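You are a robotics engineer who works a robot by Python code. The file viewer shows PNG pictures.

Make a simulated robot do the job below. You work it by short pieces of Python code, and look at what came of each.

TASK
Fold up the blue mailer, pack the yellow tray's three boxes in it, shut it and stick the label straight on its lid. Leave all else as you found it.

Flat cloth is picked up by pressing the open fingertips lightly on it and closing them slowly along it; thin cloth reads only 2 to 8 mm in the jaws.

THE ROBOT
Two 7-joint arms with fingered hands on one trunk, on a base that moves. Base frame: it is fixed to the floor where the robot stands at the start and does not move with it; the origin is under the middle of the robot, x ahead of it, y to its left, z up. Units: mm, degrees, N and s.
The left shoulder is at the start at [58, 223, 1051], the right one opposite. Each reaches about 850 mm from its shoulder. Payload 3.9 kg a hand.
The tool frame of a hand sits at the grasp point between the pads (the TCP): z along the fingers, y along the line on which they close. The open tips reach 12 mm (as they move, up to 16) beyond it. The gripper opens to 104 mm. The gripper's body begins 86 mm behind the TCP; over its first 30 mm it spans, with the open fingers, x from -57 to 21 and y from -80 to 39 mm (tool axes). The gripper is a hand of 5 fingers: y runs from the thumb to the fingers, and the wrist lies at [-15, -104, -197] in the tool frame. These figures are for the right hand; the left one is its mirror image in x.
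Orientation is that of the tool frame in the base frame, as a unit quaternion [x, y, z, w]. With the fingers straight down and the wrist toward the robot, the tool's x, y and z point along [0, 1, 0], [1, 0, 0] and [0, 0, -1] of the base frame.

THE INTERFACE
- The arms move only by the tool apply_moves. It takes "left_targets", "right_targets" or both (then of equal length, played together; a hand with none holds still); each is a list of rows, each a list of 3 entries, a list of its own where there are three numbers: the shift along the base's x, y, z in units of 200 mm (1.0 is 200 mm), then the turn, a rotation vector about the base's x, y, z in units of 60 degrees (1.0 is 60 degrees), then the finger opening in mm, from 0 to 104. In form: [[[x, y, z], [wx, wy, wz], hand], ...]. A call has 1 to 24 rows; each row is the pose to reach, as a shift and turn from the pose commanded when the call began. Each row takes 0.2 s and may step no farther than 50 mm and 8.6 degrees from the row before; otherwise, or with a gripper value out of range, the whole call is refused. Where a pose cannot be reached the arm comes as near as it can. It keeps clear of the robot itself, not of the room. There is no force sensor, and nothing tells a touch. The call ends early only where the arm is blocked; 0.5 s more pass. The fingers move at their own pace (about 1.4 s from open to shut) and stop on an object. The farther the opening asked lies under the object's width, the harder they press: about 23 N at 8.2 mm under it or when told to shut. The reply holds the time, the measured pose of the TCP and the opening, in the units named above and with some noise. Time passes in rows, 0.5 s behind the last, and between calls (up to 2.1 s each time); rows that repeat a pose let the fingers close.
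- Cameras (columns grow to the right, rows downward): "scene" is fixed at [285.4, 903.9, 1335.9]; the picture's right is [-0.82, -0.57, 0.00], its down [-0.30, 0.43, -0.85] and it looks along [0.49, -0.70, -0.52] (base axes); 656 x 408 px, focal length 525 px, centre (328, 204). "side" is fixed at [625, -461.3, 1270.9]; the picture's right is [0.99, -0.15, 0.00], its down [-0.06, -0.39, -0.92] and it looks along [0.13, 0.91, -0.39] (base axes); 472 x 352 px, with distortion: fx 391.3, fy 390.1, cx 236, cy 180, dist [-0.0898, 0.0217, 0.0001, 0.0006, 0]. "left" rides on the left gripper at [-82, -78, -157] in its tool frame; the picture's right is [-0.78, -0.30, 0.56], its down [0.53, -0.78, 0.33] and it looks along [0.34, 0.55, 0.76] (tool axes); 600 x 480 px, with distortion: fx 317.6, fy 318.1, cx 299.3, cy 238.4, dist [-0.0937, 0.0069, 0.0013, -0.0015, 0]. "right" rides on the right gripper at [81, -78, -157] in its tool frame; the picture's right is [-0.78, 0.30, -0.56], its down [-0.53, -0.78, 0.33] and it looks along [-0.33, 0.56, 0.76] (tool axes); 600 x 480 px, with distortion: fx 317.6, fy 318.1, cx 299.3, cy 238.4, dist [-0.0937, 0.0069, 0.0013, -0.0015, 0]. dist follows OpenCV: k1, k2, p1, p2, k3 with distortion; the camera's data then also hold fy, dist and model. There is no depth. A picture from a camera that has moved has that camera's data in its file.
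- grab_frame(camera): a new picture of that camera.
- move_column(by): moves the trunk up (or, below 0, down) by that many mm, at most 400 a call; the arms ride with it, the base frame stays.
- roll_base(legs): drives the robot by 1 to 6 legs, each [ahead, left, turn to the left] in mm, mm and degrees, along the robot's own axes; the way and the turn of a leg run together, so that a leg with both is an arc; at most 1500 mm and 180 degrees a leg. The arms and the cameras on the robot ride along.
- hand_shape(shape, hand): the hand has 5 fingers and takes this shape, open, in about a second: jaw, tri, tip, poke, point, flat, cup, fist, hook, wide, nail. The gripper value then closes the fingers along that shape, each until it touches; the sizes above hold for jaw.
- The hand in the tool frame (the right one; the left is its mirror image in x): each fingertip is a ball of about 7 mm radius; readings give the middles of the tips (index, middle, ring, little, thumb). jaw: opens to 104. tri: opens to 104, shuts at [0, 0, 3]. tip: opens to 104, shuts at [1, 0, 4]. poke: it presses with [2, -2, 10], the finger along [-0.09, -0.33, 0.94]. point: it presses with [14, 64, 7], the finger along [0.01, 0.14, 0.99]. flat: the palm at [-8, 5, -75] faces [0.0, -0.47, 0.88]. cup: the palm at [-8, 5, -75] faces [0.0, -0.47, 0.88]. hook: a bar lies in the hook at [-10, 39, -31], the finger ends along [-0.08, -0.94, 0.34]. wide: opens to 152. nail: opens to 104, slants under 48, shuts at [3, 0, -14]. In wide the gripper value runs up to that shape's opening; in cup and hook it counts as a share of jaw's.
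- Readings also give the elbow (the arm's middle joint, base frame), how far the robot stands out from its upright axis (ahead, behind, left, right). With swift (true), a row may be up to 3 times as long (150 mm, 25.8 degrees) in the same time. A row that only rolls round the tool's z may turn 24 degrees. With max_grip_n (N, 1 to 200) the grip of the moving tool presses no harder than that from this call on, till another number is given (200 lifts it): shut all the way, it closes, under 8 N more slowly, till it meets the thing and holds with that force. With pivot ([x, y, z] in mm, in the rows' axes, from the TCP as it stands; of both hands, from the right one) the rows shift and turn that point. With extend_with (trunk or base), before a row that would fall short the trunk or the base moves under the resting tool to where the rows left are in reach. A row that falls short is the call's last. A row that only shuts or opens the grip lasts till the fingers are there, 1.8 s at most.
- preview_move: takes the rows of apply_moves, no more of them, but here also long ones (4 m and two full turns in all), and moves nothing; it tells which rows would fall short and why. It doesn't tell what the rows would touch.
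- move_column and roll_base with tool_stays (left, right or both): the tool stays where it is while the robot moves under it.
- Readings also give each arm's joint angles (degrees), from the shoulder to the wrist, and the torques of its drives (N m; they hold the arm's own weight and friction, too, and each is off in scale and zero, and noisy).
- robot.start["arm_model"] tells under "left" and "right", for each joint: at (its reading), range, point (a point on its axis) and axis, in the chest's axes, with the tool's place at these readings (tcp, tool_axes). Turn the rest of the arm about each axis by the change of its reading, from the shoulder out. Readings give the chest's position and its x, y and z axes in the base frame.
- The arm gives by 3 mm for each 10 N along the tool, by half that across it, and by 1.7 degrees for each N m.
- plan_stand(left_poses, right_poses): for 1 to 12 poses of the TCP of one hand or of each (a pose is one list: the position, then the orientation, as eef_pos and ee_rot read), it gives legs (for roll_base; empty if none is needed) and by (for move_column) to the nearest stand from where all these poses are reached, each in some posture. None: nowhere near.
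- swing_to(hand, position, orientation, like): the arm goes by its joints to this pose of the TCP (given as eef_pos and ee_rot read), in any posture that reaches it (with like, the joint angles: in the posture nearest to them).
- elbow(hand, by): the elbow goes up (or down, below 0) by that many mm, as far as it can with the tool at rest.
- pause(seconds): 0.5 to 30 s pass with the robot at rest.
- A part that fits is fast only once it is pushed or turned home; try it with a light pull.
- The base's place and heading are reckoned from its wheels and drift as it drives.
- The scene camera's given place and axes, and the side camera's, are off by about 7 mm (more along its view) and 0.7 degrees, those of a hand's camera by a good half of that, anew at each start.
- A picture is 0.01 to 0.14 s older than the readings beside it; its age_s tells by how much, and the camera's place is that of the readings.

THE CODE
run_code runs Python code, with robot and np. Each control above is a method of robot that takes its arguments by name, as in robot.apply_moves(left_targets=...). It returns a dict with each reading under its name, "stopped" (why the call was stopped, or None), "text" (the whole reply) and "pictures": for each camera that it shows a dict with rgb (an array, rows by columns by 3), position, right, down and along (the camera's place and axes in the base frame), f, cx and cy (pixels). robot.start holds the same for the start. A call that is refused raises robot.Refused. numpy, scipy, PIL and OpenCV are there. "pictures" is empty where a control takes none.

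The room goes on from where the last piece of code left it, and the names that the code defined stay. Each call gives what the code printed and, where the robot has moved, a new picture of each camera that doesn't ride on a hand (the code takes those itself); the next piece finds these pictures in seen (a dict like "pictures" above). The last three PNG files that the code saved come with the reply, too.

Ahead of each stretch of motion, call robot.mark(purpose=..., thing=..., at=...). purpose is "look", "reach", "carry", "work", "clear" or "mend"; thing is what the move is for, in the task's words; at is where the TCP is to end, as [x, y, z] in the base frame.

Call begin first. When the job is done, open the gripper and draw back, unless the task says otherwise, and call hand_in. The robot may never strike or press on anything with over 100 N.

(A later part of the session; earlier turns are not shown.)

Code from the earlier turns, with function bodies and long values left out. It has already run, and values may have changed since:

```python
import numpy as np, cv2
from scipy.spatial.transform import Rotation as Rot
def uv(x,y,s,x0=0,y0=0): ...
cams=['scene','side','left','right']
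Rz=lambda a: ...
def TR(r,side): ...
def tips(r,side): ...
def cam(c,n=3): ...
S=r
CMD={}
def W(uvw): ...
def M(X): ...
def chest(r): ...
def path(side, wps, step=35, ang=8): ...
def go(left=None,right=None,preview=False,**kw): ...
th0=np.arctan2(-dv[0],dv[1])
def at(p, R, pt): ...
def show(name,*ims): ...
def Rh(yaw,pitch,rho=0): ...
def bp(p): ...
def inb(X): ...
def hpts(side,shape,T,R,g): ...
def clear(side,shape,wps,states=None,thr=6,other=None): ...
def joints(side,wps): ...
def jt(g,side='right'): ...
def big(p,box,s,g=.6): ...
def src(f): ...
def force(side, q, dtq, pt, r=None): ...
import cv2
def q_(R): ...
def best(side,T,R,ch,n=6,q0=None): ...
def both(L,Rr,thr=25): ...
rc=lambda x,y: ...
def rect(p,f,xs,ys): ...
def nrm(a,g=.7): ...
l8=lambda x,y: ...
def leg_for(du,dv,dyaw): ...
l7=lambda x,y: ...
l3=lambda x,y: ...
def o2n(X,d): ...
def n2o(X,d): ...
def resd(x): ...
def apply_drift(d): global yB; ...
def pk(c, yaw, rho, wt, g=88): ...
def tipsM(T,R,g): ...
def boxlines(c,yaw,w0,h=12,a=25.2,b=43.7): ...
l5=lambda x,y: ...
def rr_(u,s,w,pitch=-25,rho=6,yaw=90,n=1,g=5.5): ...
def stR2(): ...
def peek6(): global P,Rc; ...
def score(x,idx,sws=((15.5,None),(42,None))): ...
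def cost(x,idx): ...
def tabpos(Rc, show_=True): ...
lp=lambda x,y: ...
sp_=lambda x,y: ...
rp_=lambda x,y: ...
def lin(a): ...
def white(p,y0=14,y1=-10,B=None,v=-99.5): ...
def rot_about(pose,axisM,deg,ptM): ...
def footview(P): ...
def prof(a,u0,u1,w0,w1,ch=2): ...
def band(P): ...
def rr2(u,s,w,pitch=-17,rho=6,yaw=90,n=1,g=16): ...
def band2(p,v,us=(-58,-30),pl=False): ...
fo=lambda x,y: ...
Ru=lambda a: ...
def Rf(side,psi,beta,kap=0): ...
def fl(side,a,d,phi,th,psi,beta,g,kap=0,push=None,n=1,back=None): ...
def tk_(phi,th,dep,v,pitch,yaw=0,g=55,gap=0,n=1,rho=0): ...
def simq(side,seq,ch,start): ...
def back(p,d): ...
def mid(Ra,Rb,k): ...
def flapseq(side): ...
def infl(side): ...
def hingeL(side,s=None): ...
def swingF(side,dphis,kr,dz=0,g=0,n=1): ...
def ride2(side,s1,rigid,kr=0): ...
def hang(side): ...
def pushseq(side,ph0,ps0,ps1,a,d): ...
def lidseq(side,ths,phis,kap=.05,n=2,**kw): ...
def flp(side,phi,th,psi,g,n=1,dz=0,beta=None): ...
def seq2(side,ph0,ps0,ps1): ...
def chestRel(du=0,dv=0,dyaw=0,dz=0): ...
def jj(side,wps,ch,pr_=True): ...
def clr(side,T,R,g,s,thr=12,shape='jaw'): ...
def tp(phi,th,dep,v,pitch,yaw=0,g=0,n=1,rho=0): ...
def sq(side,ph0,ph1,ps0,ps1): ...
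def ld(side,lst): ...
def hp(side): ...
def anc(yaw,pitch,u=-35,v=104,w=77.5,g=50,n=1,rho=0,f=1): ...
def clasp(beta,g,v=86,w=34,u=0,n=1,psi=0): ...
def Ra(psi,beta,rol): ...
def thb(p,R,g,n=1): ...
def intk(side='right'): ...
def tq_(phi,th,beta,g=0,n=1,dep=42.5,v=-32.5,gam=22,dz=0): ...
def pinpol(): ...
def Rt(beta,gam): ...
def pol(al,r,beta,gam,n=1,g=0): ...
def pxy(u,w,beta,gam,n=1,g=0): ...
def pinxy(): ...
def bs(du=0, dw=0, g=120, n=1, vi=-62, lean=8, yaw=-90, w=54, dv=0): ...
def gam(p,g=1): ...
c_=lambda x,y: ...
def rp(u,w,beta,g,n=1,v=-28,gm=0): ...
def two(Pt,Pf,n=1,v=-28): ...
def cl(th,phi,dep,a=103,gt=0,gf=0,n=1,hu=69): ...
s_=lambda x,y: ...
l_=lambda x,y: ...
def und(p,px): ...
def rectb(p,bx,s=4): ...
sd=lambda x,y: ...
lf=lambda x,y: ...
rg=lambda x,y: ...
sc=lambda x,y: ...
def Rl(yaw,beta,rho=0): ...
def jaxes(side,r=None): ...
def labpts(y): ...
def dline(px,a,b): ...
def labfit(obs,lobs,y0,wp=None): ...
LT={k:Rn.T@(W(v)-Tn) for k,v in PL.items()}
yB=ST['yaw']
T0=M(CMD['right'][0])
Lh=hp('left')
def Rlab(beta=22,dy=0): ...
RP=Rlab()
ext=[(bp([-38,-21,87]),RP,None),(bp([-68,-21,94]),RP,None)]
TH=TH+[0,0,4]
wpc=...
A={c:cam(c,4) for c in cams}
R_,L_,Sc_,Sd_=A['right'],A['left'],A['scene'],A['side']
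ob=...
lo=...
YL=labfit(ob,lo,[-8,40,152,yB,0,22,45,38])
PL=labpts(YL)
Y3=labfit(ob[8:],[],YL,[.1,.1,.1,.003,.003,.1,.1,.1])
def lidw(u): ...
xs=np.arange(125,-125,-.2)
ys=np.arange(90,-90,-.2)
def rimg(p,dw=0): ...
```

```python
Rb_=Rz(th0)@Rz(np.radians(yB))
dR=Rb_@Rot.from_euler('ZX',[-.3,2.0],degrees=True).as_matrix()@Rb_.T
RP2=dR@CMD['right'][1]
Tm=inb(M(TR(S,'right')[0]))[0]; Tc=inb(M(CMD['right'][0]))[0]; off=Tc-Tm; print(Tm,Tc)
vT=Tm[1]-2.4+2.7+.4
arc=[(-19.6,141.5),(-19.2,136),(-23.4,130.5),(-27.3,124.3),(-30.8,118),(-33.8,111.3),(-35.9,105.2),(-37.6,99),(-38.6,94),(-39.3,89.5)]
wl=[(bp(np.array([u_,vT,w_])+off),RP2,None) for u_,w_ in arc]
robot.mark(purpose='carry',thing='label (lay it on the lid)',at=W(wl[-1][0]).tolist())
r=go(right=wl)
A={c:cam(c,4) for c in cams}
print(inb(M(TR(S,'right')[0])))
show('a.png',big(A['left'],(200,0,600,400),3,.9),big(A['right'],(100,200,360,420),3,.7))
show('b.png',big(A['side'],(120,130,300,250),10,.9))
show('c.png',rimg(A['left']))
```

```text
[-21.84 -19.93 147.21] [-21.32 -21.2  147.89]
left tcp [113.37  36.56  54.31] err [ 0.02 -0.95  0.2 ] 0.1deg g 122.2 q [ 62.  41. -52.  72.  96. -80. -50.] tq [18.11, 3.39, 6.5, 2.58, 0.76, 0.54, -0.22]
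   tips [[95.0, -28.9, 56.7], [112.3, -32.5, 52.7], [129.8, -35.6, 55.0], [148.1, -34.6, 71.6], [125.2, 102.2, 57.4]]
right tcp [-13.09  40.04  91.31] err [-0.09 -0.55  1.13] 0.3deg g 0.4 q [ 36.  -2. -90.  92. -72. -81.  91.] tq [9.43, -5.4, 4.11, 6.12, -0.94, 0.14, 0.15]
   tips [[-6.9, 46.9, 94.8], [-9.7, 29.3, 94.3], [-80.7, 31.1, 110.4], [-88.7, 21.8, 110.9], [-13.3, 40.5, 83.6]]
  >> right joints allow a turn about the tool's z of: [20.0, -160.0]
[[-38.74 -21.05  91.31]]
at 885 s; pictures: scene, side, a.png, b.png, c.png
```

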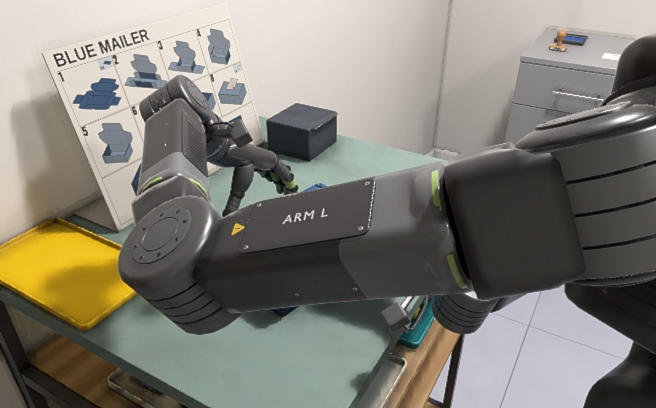

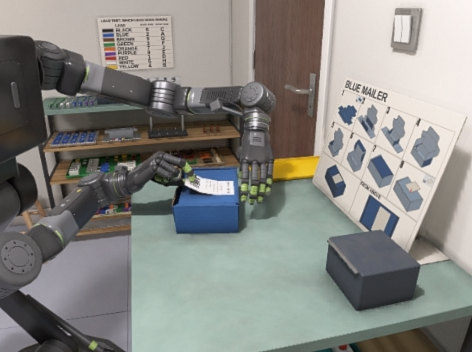

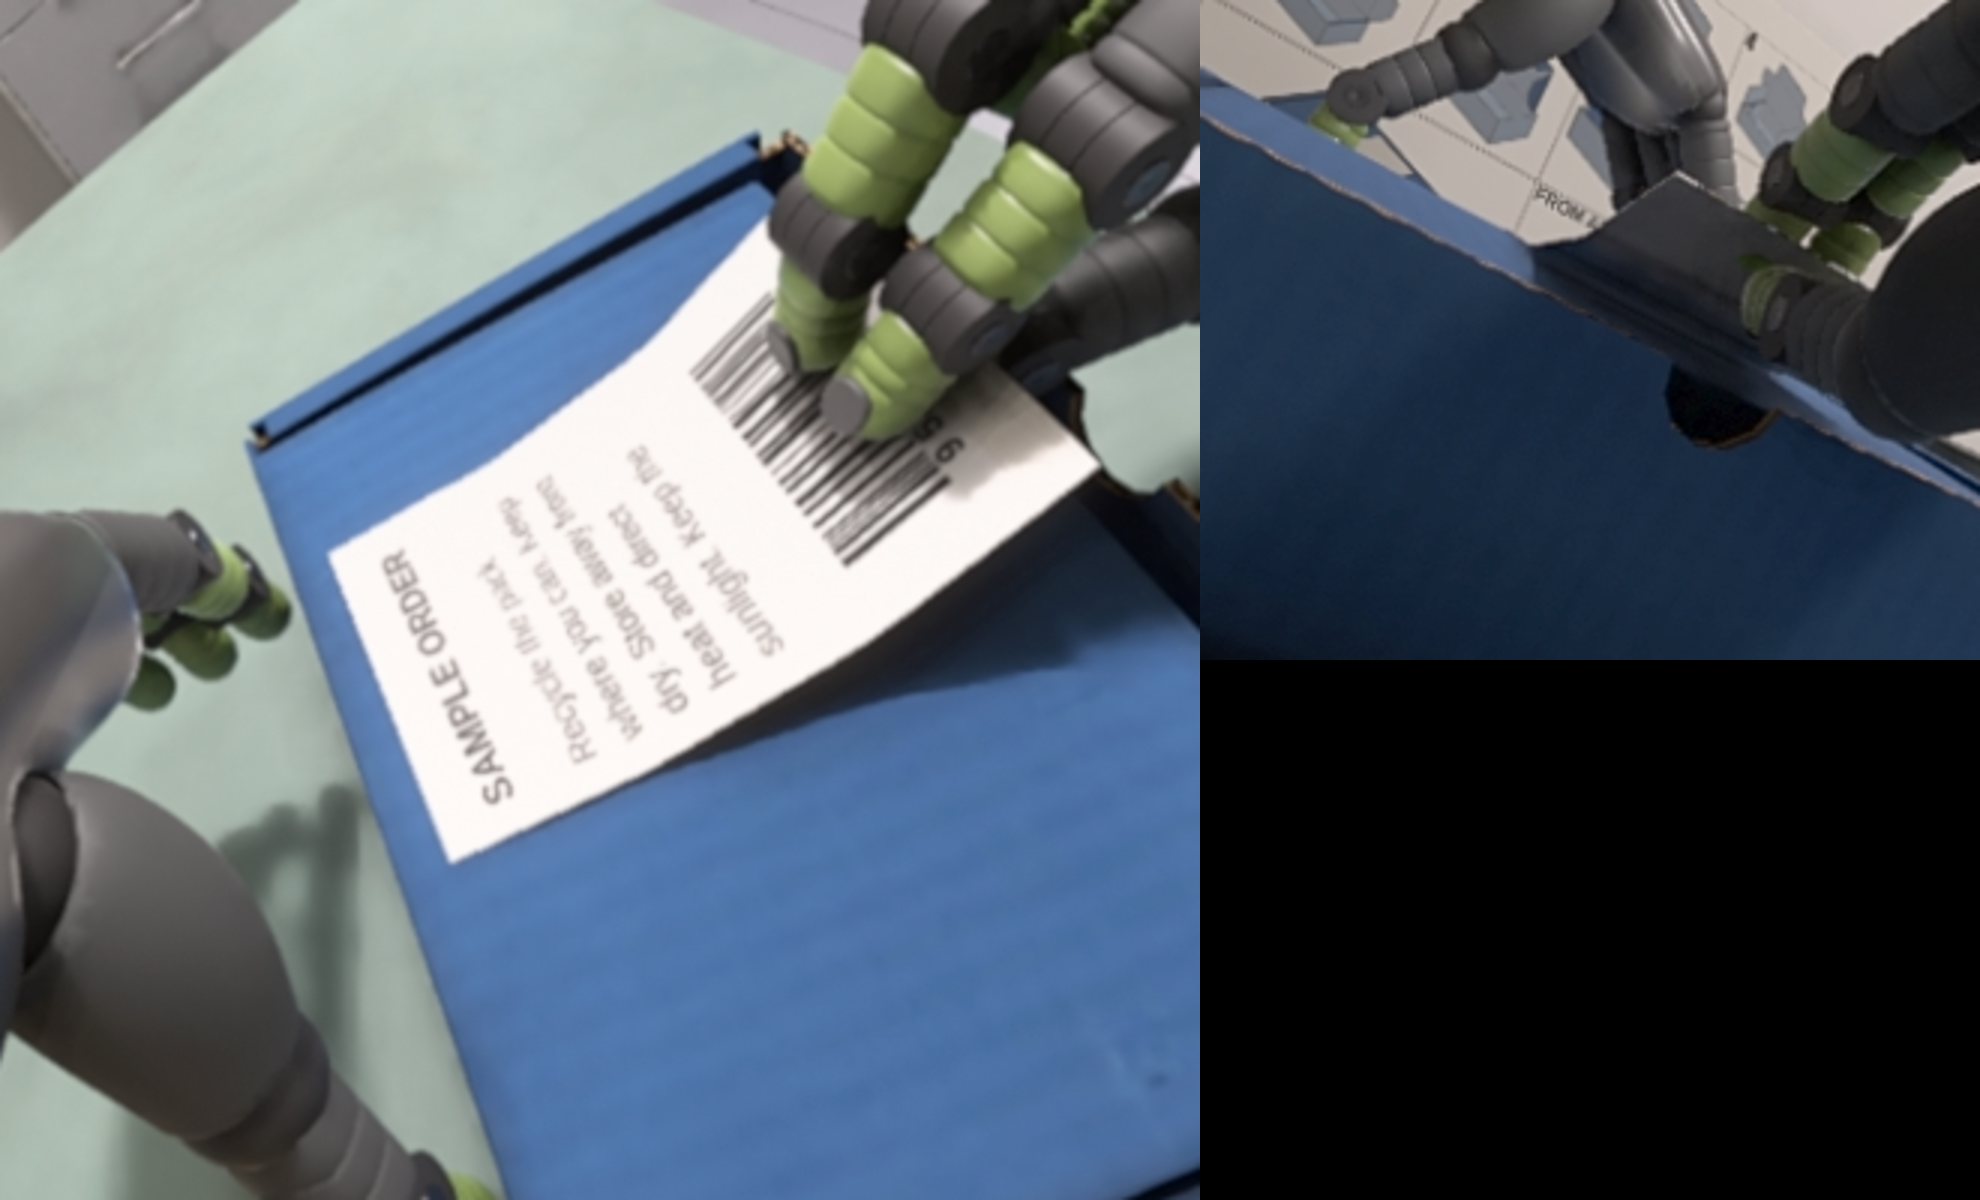

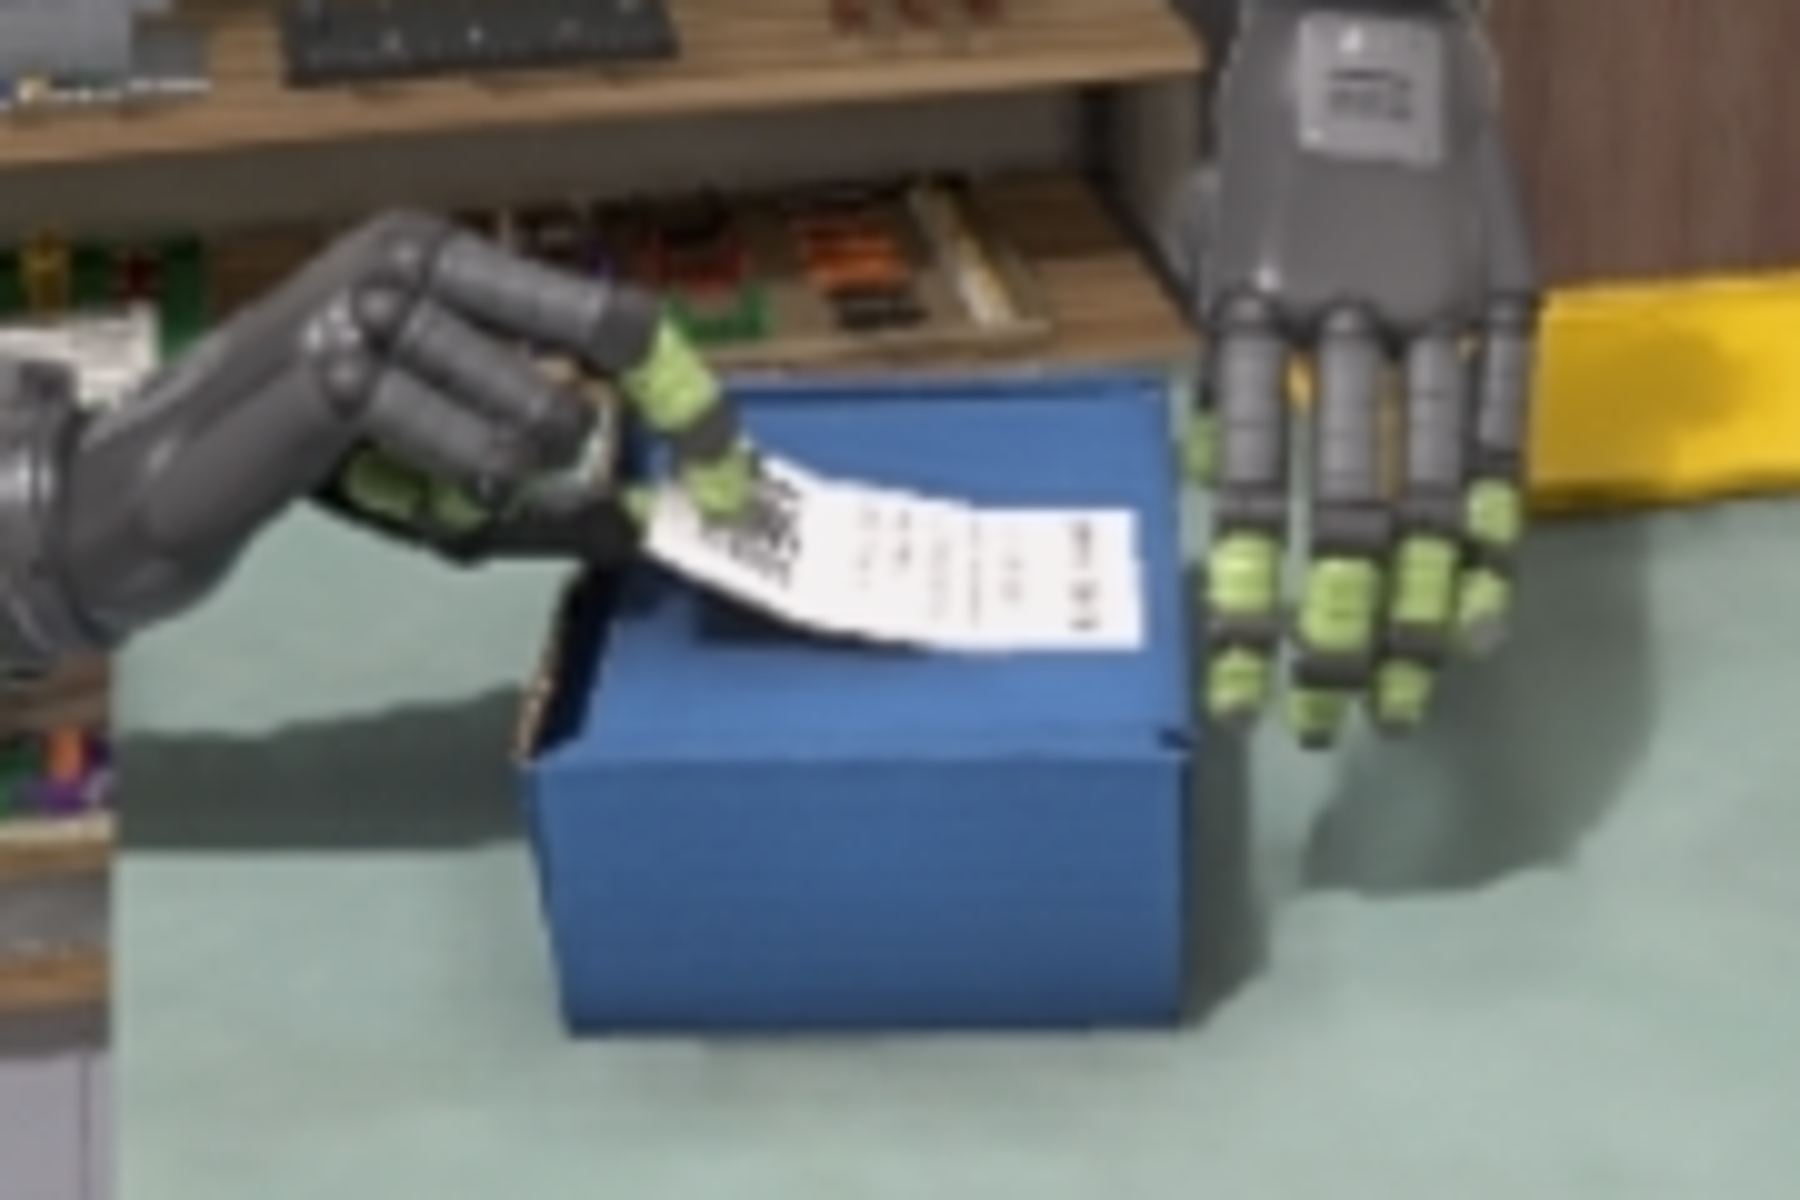

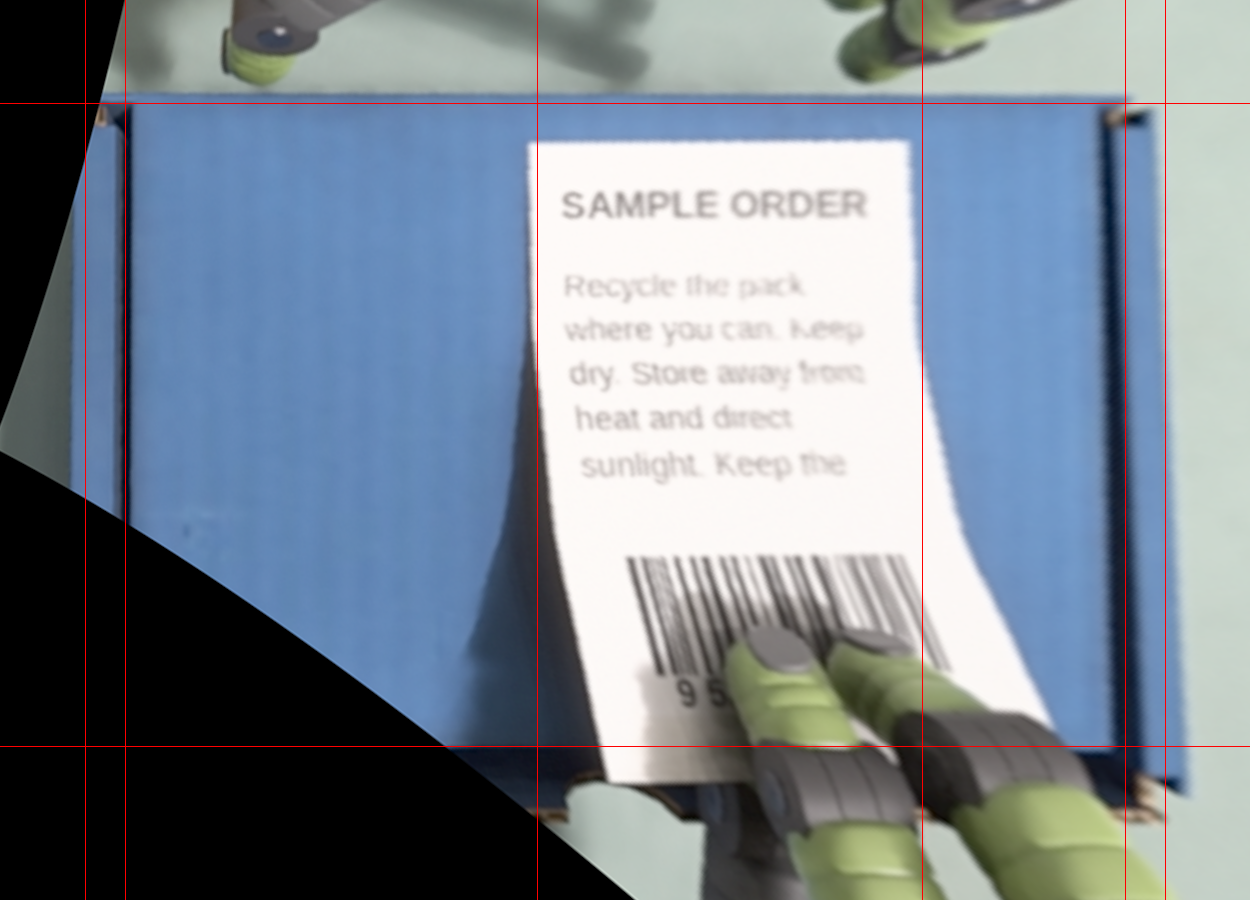

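```python
def Rlp(lean=-5,yaw=-88,tx=0): return Rb_@Rot.from_euler('YX',[lean,tx],degrees=True).as_matrix()@Rb_.T@Rh(yaw,0)
TL0=M(CMD['left'][0]); RLP=Rlp()
TPn=bp([38,-19,91])
wl=[(TL0+[1,0,20],None,112),(TL0+[-3,0,42],Rlp(4),92),((TL0+TPn)/2+[0,0,28],Rlp(0),62,2),(TPn+[2,0,8],RLP,38,2),(TPn,RLP,30)]
Rh_=hpts('right','jaw',M(CMD['right'][0]),CMD['right'][1],0)[:2]
clear('left','jaw',wl,thr=25,other=Rh_)
joints('left',wl); go(left=wl,preview=True)
print(inb(np.array([TPn+Rz(th0).T@RLP@t for t in jt(30,'left')])).round(1))
```

```text
0 wp 0 {'back': (3.9, 't2'), 'lid': (5.1, 't2'), 'dustL': (21.8, 't2')}
1 wp 1 {'back': (5.6, 't2'), 'lid': (5.7, 't2')}
2 wp 1 {'back': (11.9, 't2'), 'lid': (11.1, 't2')}
3 wp 2 {'back': (19.9, 't2'), 'lid': (18.6, 't2')}
4 wp 2 {'back': (20.4, 'i2'), 'lid': (19.5, 'i2')}
5 wp 3 {'back': (21.1, 'm2'), 'lid': (20.1, 'm2')}
6 wp 3 {'back': (21.5, 'm2'), 'lid': (20.1, 'i2')}
7 wp 4 {'back': (18.2, 'm2'), 'lid': (12.1, 'i2')}
0 [68, 43, -59, 72, 101, -79, -49] 0.0 [-37. 346. 241.]
1 [67, 47, -59, 79, 98, -74, -41] 0.0 [-42. 364. 245.]
2 [67, 49, -59, 85, 95, -71, -32] 0.0 [-46. 378. 250.]
3 [67, 51, -59, 90, 93, -68, -29] 0.0 [-49. 387. 250.]
4 [66, 52, -59, 95, 90, -66, -27] 0.0 [-52. 394. 250.]
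5 [65, 54, -59, 99, 87, -64, -24] 0.0 [-56. 402. 250.]
6 [64, 55, -60, 104, 84, -62, -21] 0.0 [-60. 409. 249.]
7 [63, 55, -60, 104, 83, -61, -21] 0.0 [-62. 410. 246.]
8 rows: every row is in reach
left fingertips at the last pose, as now bent (base frame): [[727.0, 286.0, 916.0], [745.0, 287.0, 917.0], [762.0, 290.0, 922.0], [774.0, 296.0, 942.0], [718.0, 420.0, 915.0]]
[[ 38.1 -41.8  87.3]
 [ 54.5 -37.5  88.4]
 [ 70.1 -34.3  93.8]
 [ 83.5 -31.  109.1]
 [ 32.4   3.2  87.8]]
at 885 s; pictures: scene, side
```

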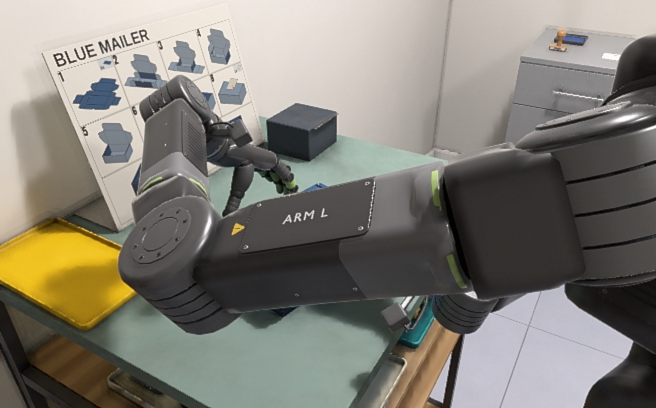

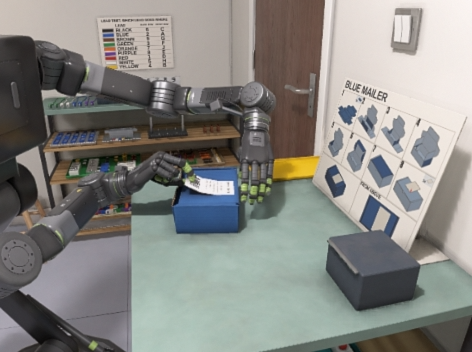

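```python
robot.mark(purpose='reach',thing='label (to press its far part on)',at=W(TPn).tolist())
r=go(left=wl)
print(inb(M(tips(S,'left'))).round(1))
A={c:cam(c,4) for c in cams}
show('a.png',big(A['left'],(150,60,550,460),3,.9))
show('b.png',big(A['side'],(120,110,300,250),10,.9))
```

```text
left tcp [62.09 24.88 90.71] err [-0.12 -0.21 -0.29] 0.3deg g 35.0 q [ 57.  52. -51. 105.  80. -66. -21.] tq [14.81, 3.79, 7.52, 1.91, 0.4, 0.9, -0.24]
   tips [[57.1, 1.0, 86.9], [73.8, 1.2, 87.6], [90.4, 3.3, 93.4], [105.2, 1.0, 106.8], [61.8, 50.1, 87.4]]
right tcp [-12.6   39.9   91.81] err [ 0.4  -0.69  1.63] 0.3deg g 0.3 q [ 36.  -2. -90.  92. -72. -81.  91.] tq [9.08, -5.12, 3.69, 6.63, -0.99, 0.27, 0.15]
   tips [[-5.2, 47.1, 94.2], [-10.8, 29.7, 95.4], [-80.2, 31.0, 110.9], [-88.2, 21.6, 111.4], [-12.8, 40.4, 84.1]]
  >> left joints allow a turn about the tool's z of: [160.0, -100.0]
[[ 38.4 -43.6  86.9]
 [ 54.6 -39.7  87.6]
 [ 70.3 -34.   93.4]
 [ 85.3 -33.  106.8]
 [ 32.1   5.3  87.4]]
at 887 s; pictures: scene, side, a.png, b.png
```

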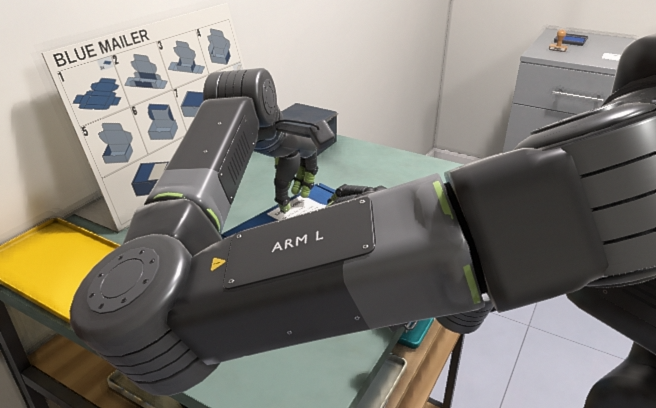

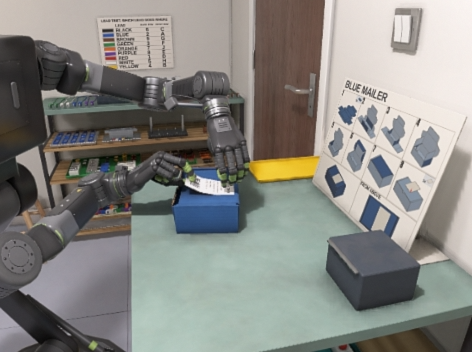

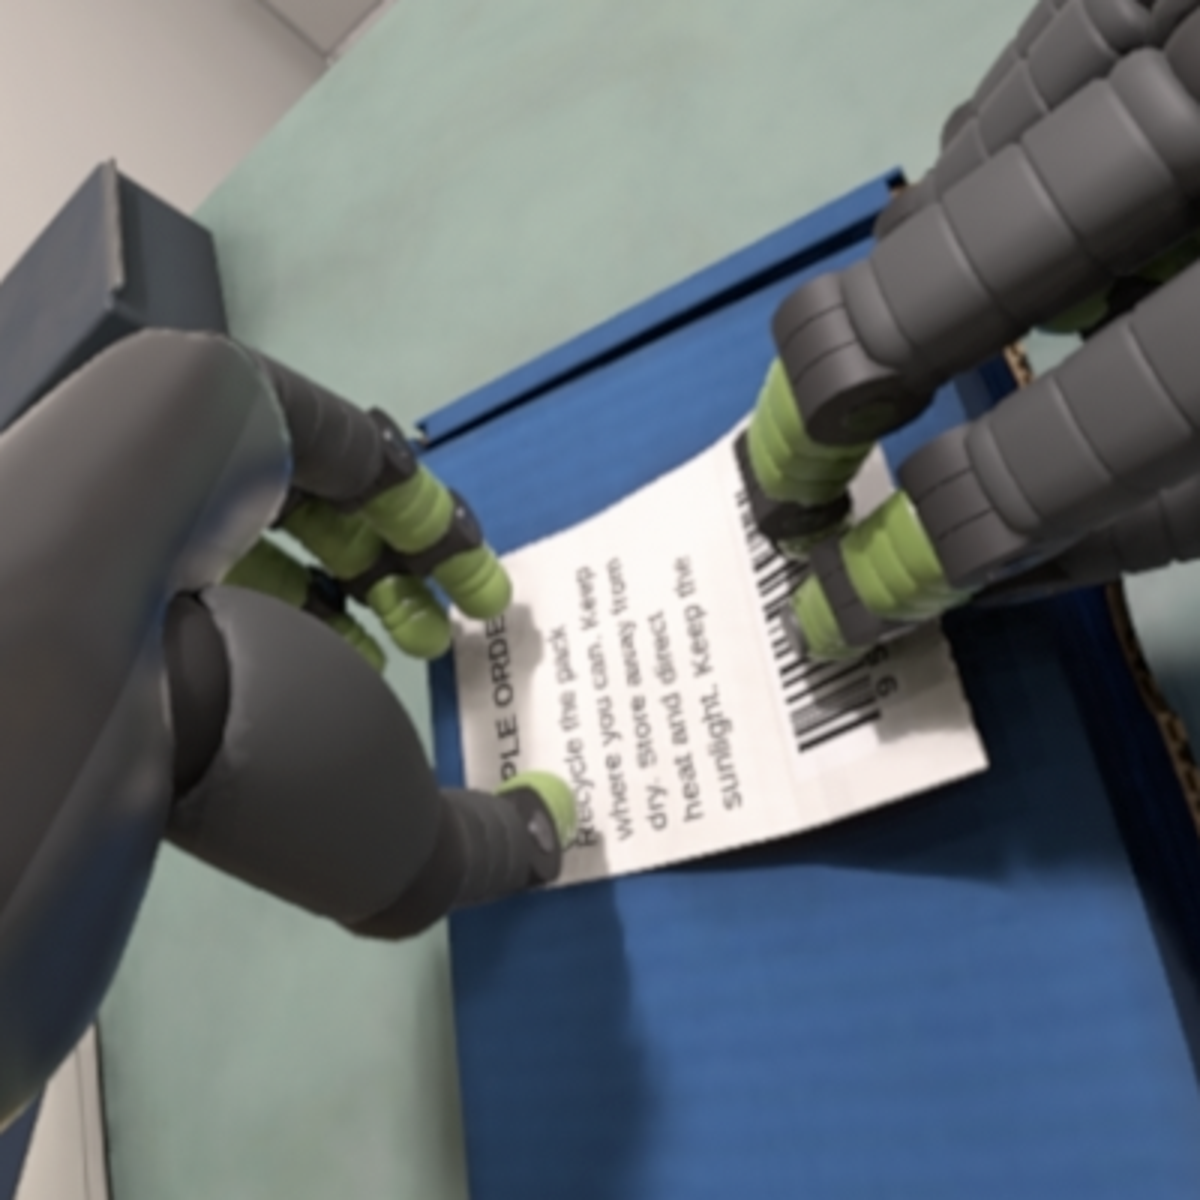

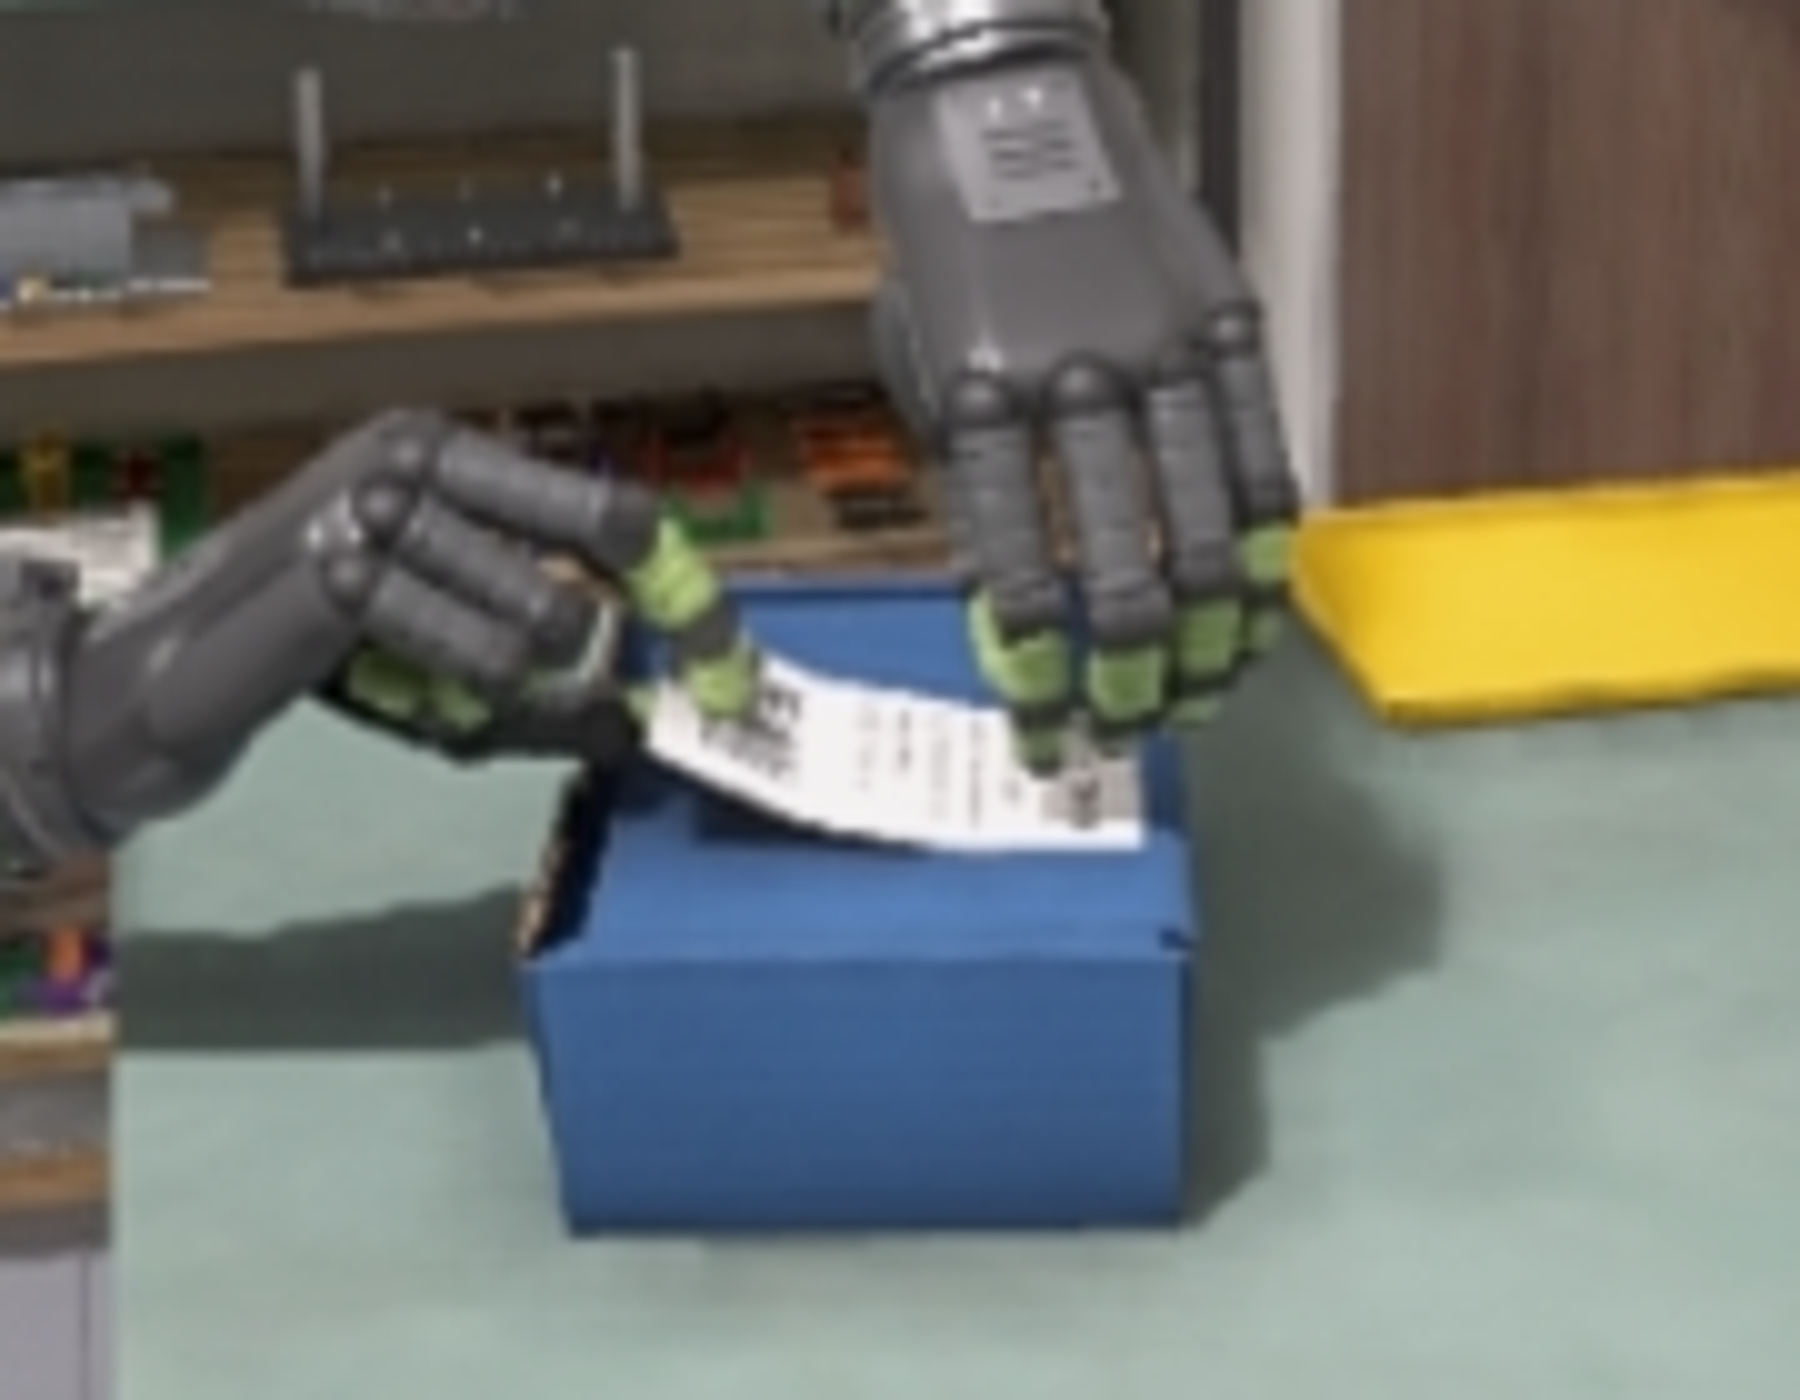

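```python
tq0=np.array(S['left_joint torques']); 
robot.mark(purpose='work',thing='label (press its far part onto the lid)',at=W(TPn-[0,0,14.5]).tolist())
r=go(left=[(TPn-[0,0,6],None,None),(TPn-[0,0,10],None,None),(TPn-[0,0,12.5],None,None),(TPn-[0,0,14.5],None,None)])
print(inb(M(tips(S,'left'))).round(1))
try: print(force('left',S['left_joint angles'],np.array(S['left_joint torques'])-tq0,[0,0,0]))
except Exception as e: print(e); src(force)
A={c:cam(c,4) for c in cams}
show('a.png',big(A['left'],(150,60,550,460),3,.9))
show('b.png',big(A['side'],(120,130,300,250),10,.9))
show('c.png',rimg(A['left']))
```

```text
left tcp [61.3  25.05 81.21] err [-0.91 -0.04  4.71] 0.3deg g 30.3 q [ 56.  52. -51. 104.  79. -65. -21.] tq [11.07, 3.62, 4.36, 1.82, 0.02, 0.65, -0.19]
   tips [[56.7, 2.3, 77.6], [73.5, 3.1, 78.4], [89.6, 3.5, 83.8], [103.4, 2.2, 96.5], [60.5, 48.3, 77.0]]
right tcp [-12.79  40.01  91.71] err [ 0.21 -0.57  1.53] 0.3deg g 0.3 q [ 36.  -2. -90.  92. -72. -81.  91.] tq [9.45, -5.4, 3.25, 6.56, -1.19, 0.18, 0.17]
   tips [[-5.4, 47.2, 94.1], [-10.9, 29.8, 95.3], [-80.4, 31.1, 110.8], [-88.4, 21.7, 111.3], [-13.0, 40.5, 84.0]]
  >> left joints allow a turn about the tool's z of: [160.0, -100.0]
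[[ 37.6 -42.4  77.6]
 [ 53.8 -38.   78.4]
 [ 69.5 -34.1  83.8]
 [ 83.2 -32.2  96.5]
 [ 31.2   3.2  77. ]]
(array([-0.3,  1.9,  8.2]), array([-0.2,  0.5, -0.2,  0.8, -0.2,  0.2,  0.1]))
at 889 s; pictures: scene, side, a.png, b.png, c.png
```

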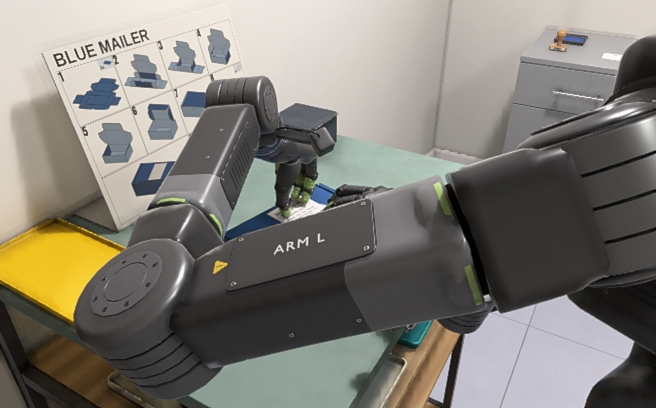

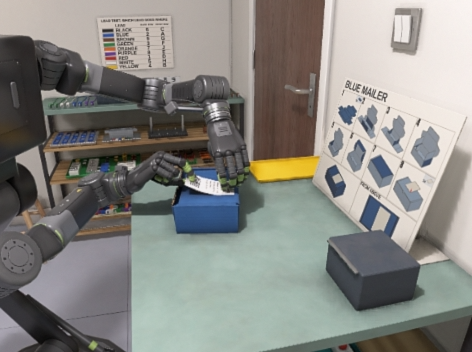

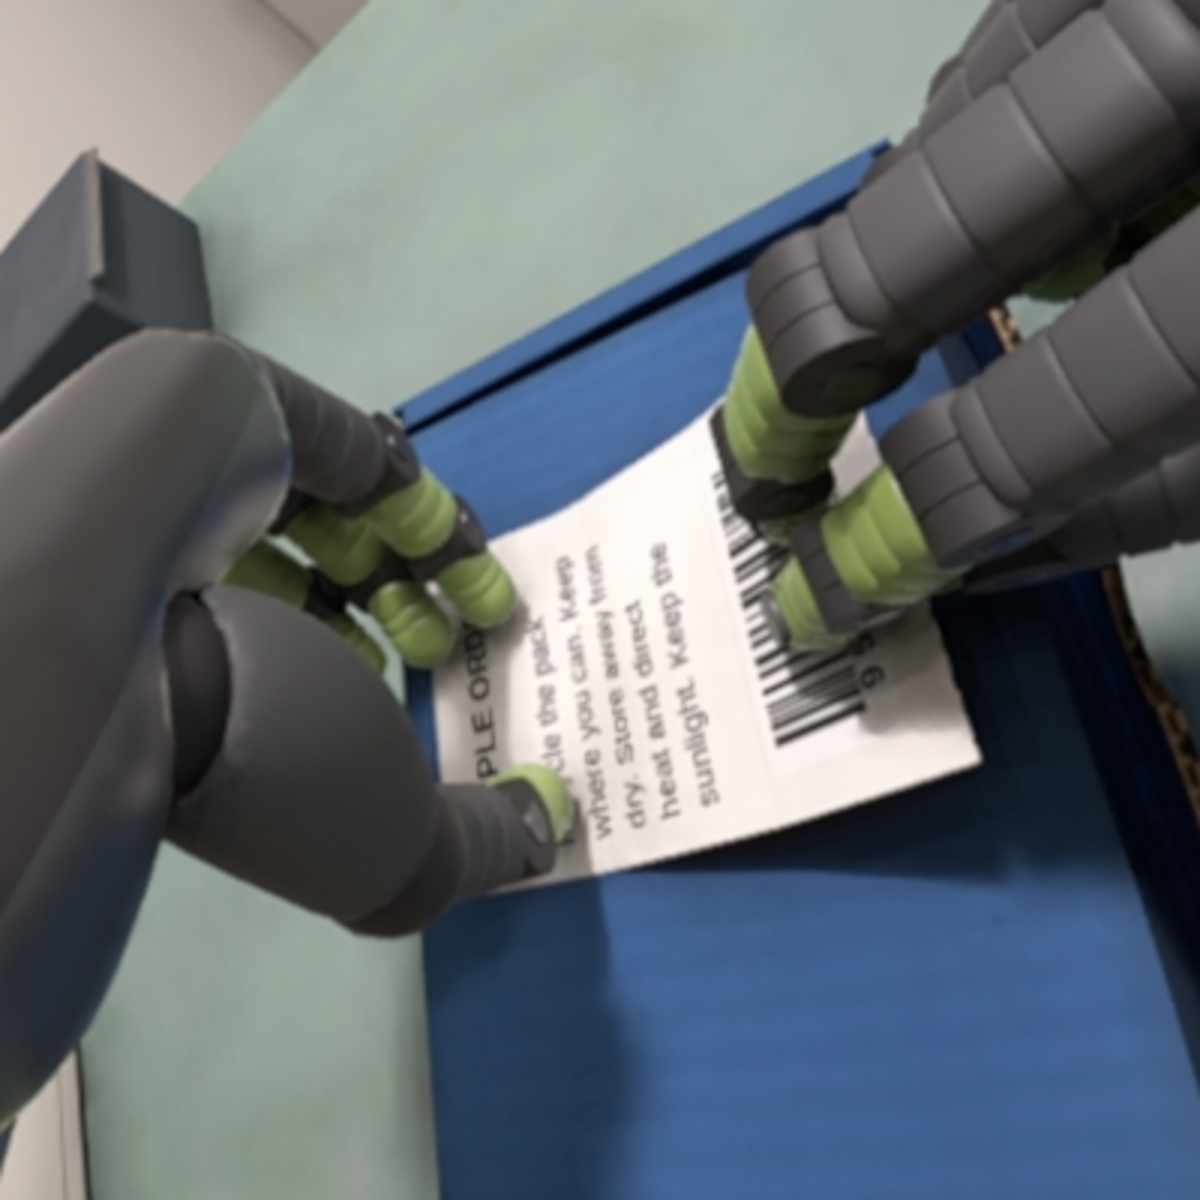

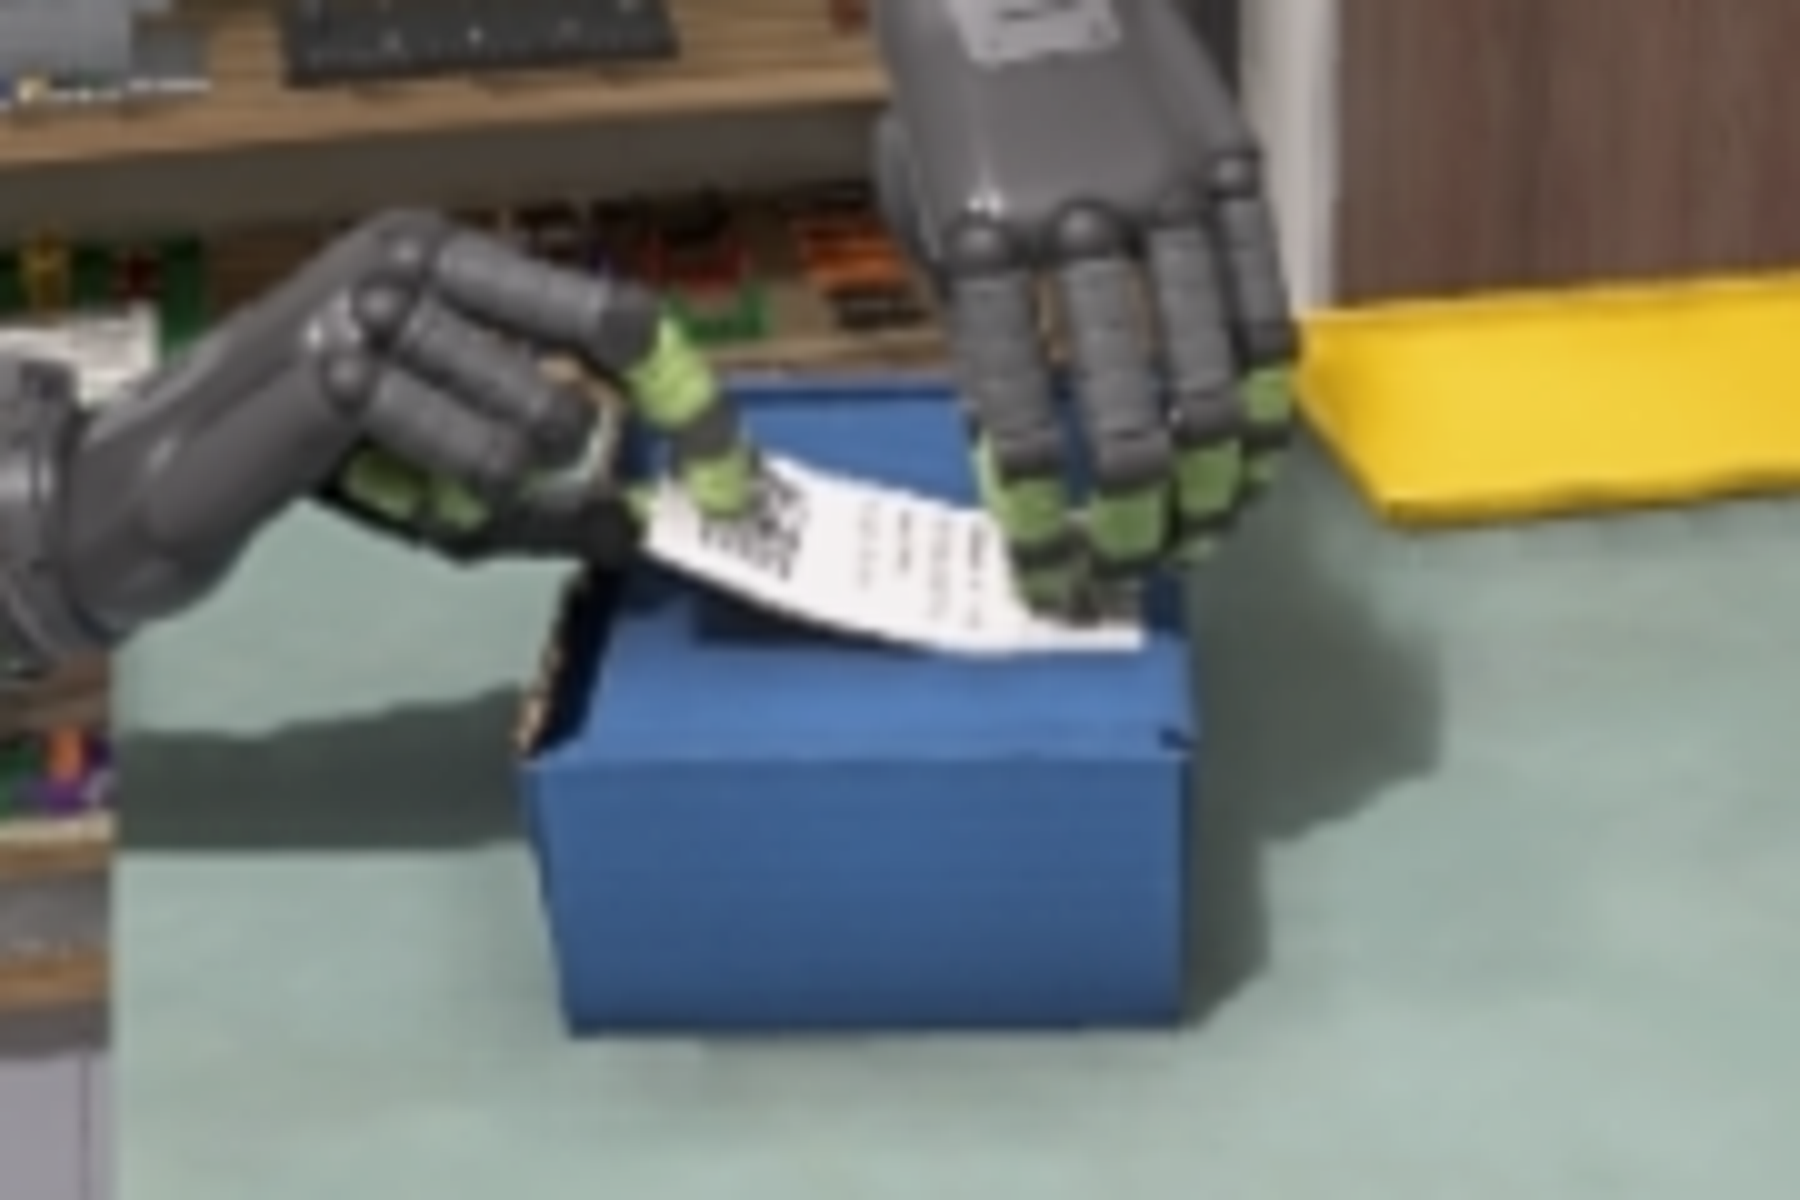

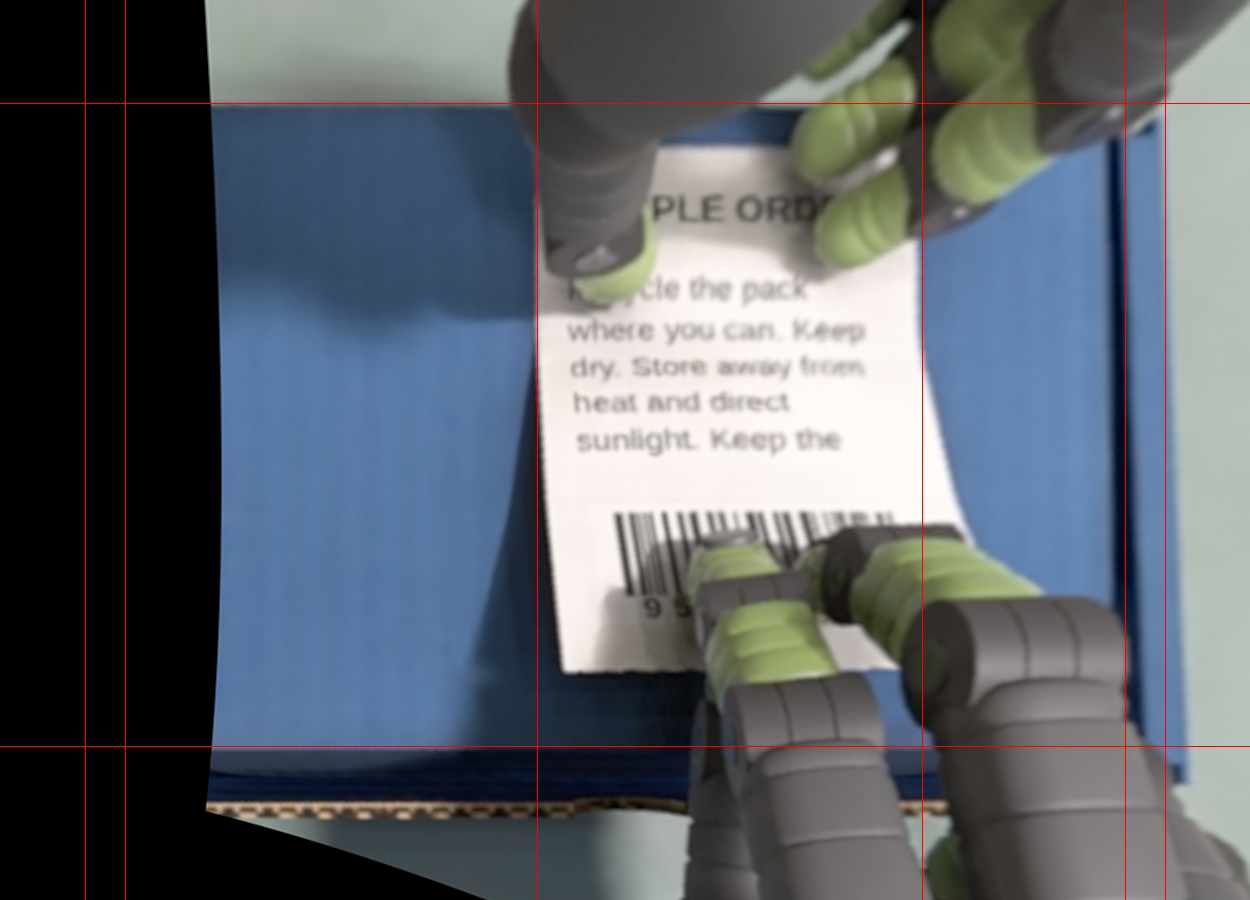

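```python
Tc=inb(M(CMD['right'][0]))[0]
wr=[(bp(Tc+[0,0,3]),None,12),(bp(Tc+[-6,0,5]),None,16),(bp(Tc+[-18,0,7]),None,20),(bp(Tc+[-32,0,10]),None,22),(bp(Tc+[-44,-3,13]),None,24)]
go(right=wr,preview=True)
robot.mark(purpose='clear',thing='label',at=W(wr[-1][0]).tolist())
r=go(right=wr)
A={c:cam(c,4) for c in cams}
show('a.png',big(A['left'],(150,60,550,460),3,.9),big(A['right'],(100,200,360,420),3,.7))
show('b.png',big(A['side'],(120,130,300,250),10,.9))
show('c.png',rimg(A['left']))
```

```text
5 rows: every row is in reach
right fingertips at the last pose, as now bent (base frame): [[613.0, 373.0, 928.0], [609.0, 356.0, 928.0], [539.0, 352.0, 944.0], [532.0, 341.0, 946.0], [605.0, 366.0, 918.0]]
left tcp [60.14 24.35 81.11] err [-2.07 -0.74  4.61] 0.4deg g 30.2 q [ 56.  52. -51. 104.  79. -65. -21.] tq [12.18, 5.98, 5.52, 0.61, -0.43, 0.36, -0.3]
   tips [[55.6, 1.6, 77.6], [72.3, 2.4, 78.4], [88.5, 2.8, 83.7], [102.2, 1.6, 96.5], [60.4, 46.1, 77.6]]
right tcp [-57.51  47.65 102.91] err [-0.92  0.27 -0.27] 0.3deg g 27.4 q [ 32.  -0. -92. 100. -74. -84.  85.] tq [7.17, -5.11, 2.79, 6.13, -1.13, 0.27, 0.2]
   tips [[-45.8, 53.1, 119.9], [-49.8, 36.1, 118.6], [-116.1, 36.9, 116.5], [-125.3, 27.6, 116.9], [-62.5, 50.0, 81.3]]
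  >> right joints allow a turn about the tool's z of: [20.0, -180.0]
at 891 s; pictures: scene, side, a.png, b.png, c.png
```

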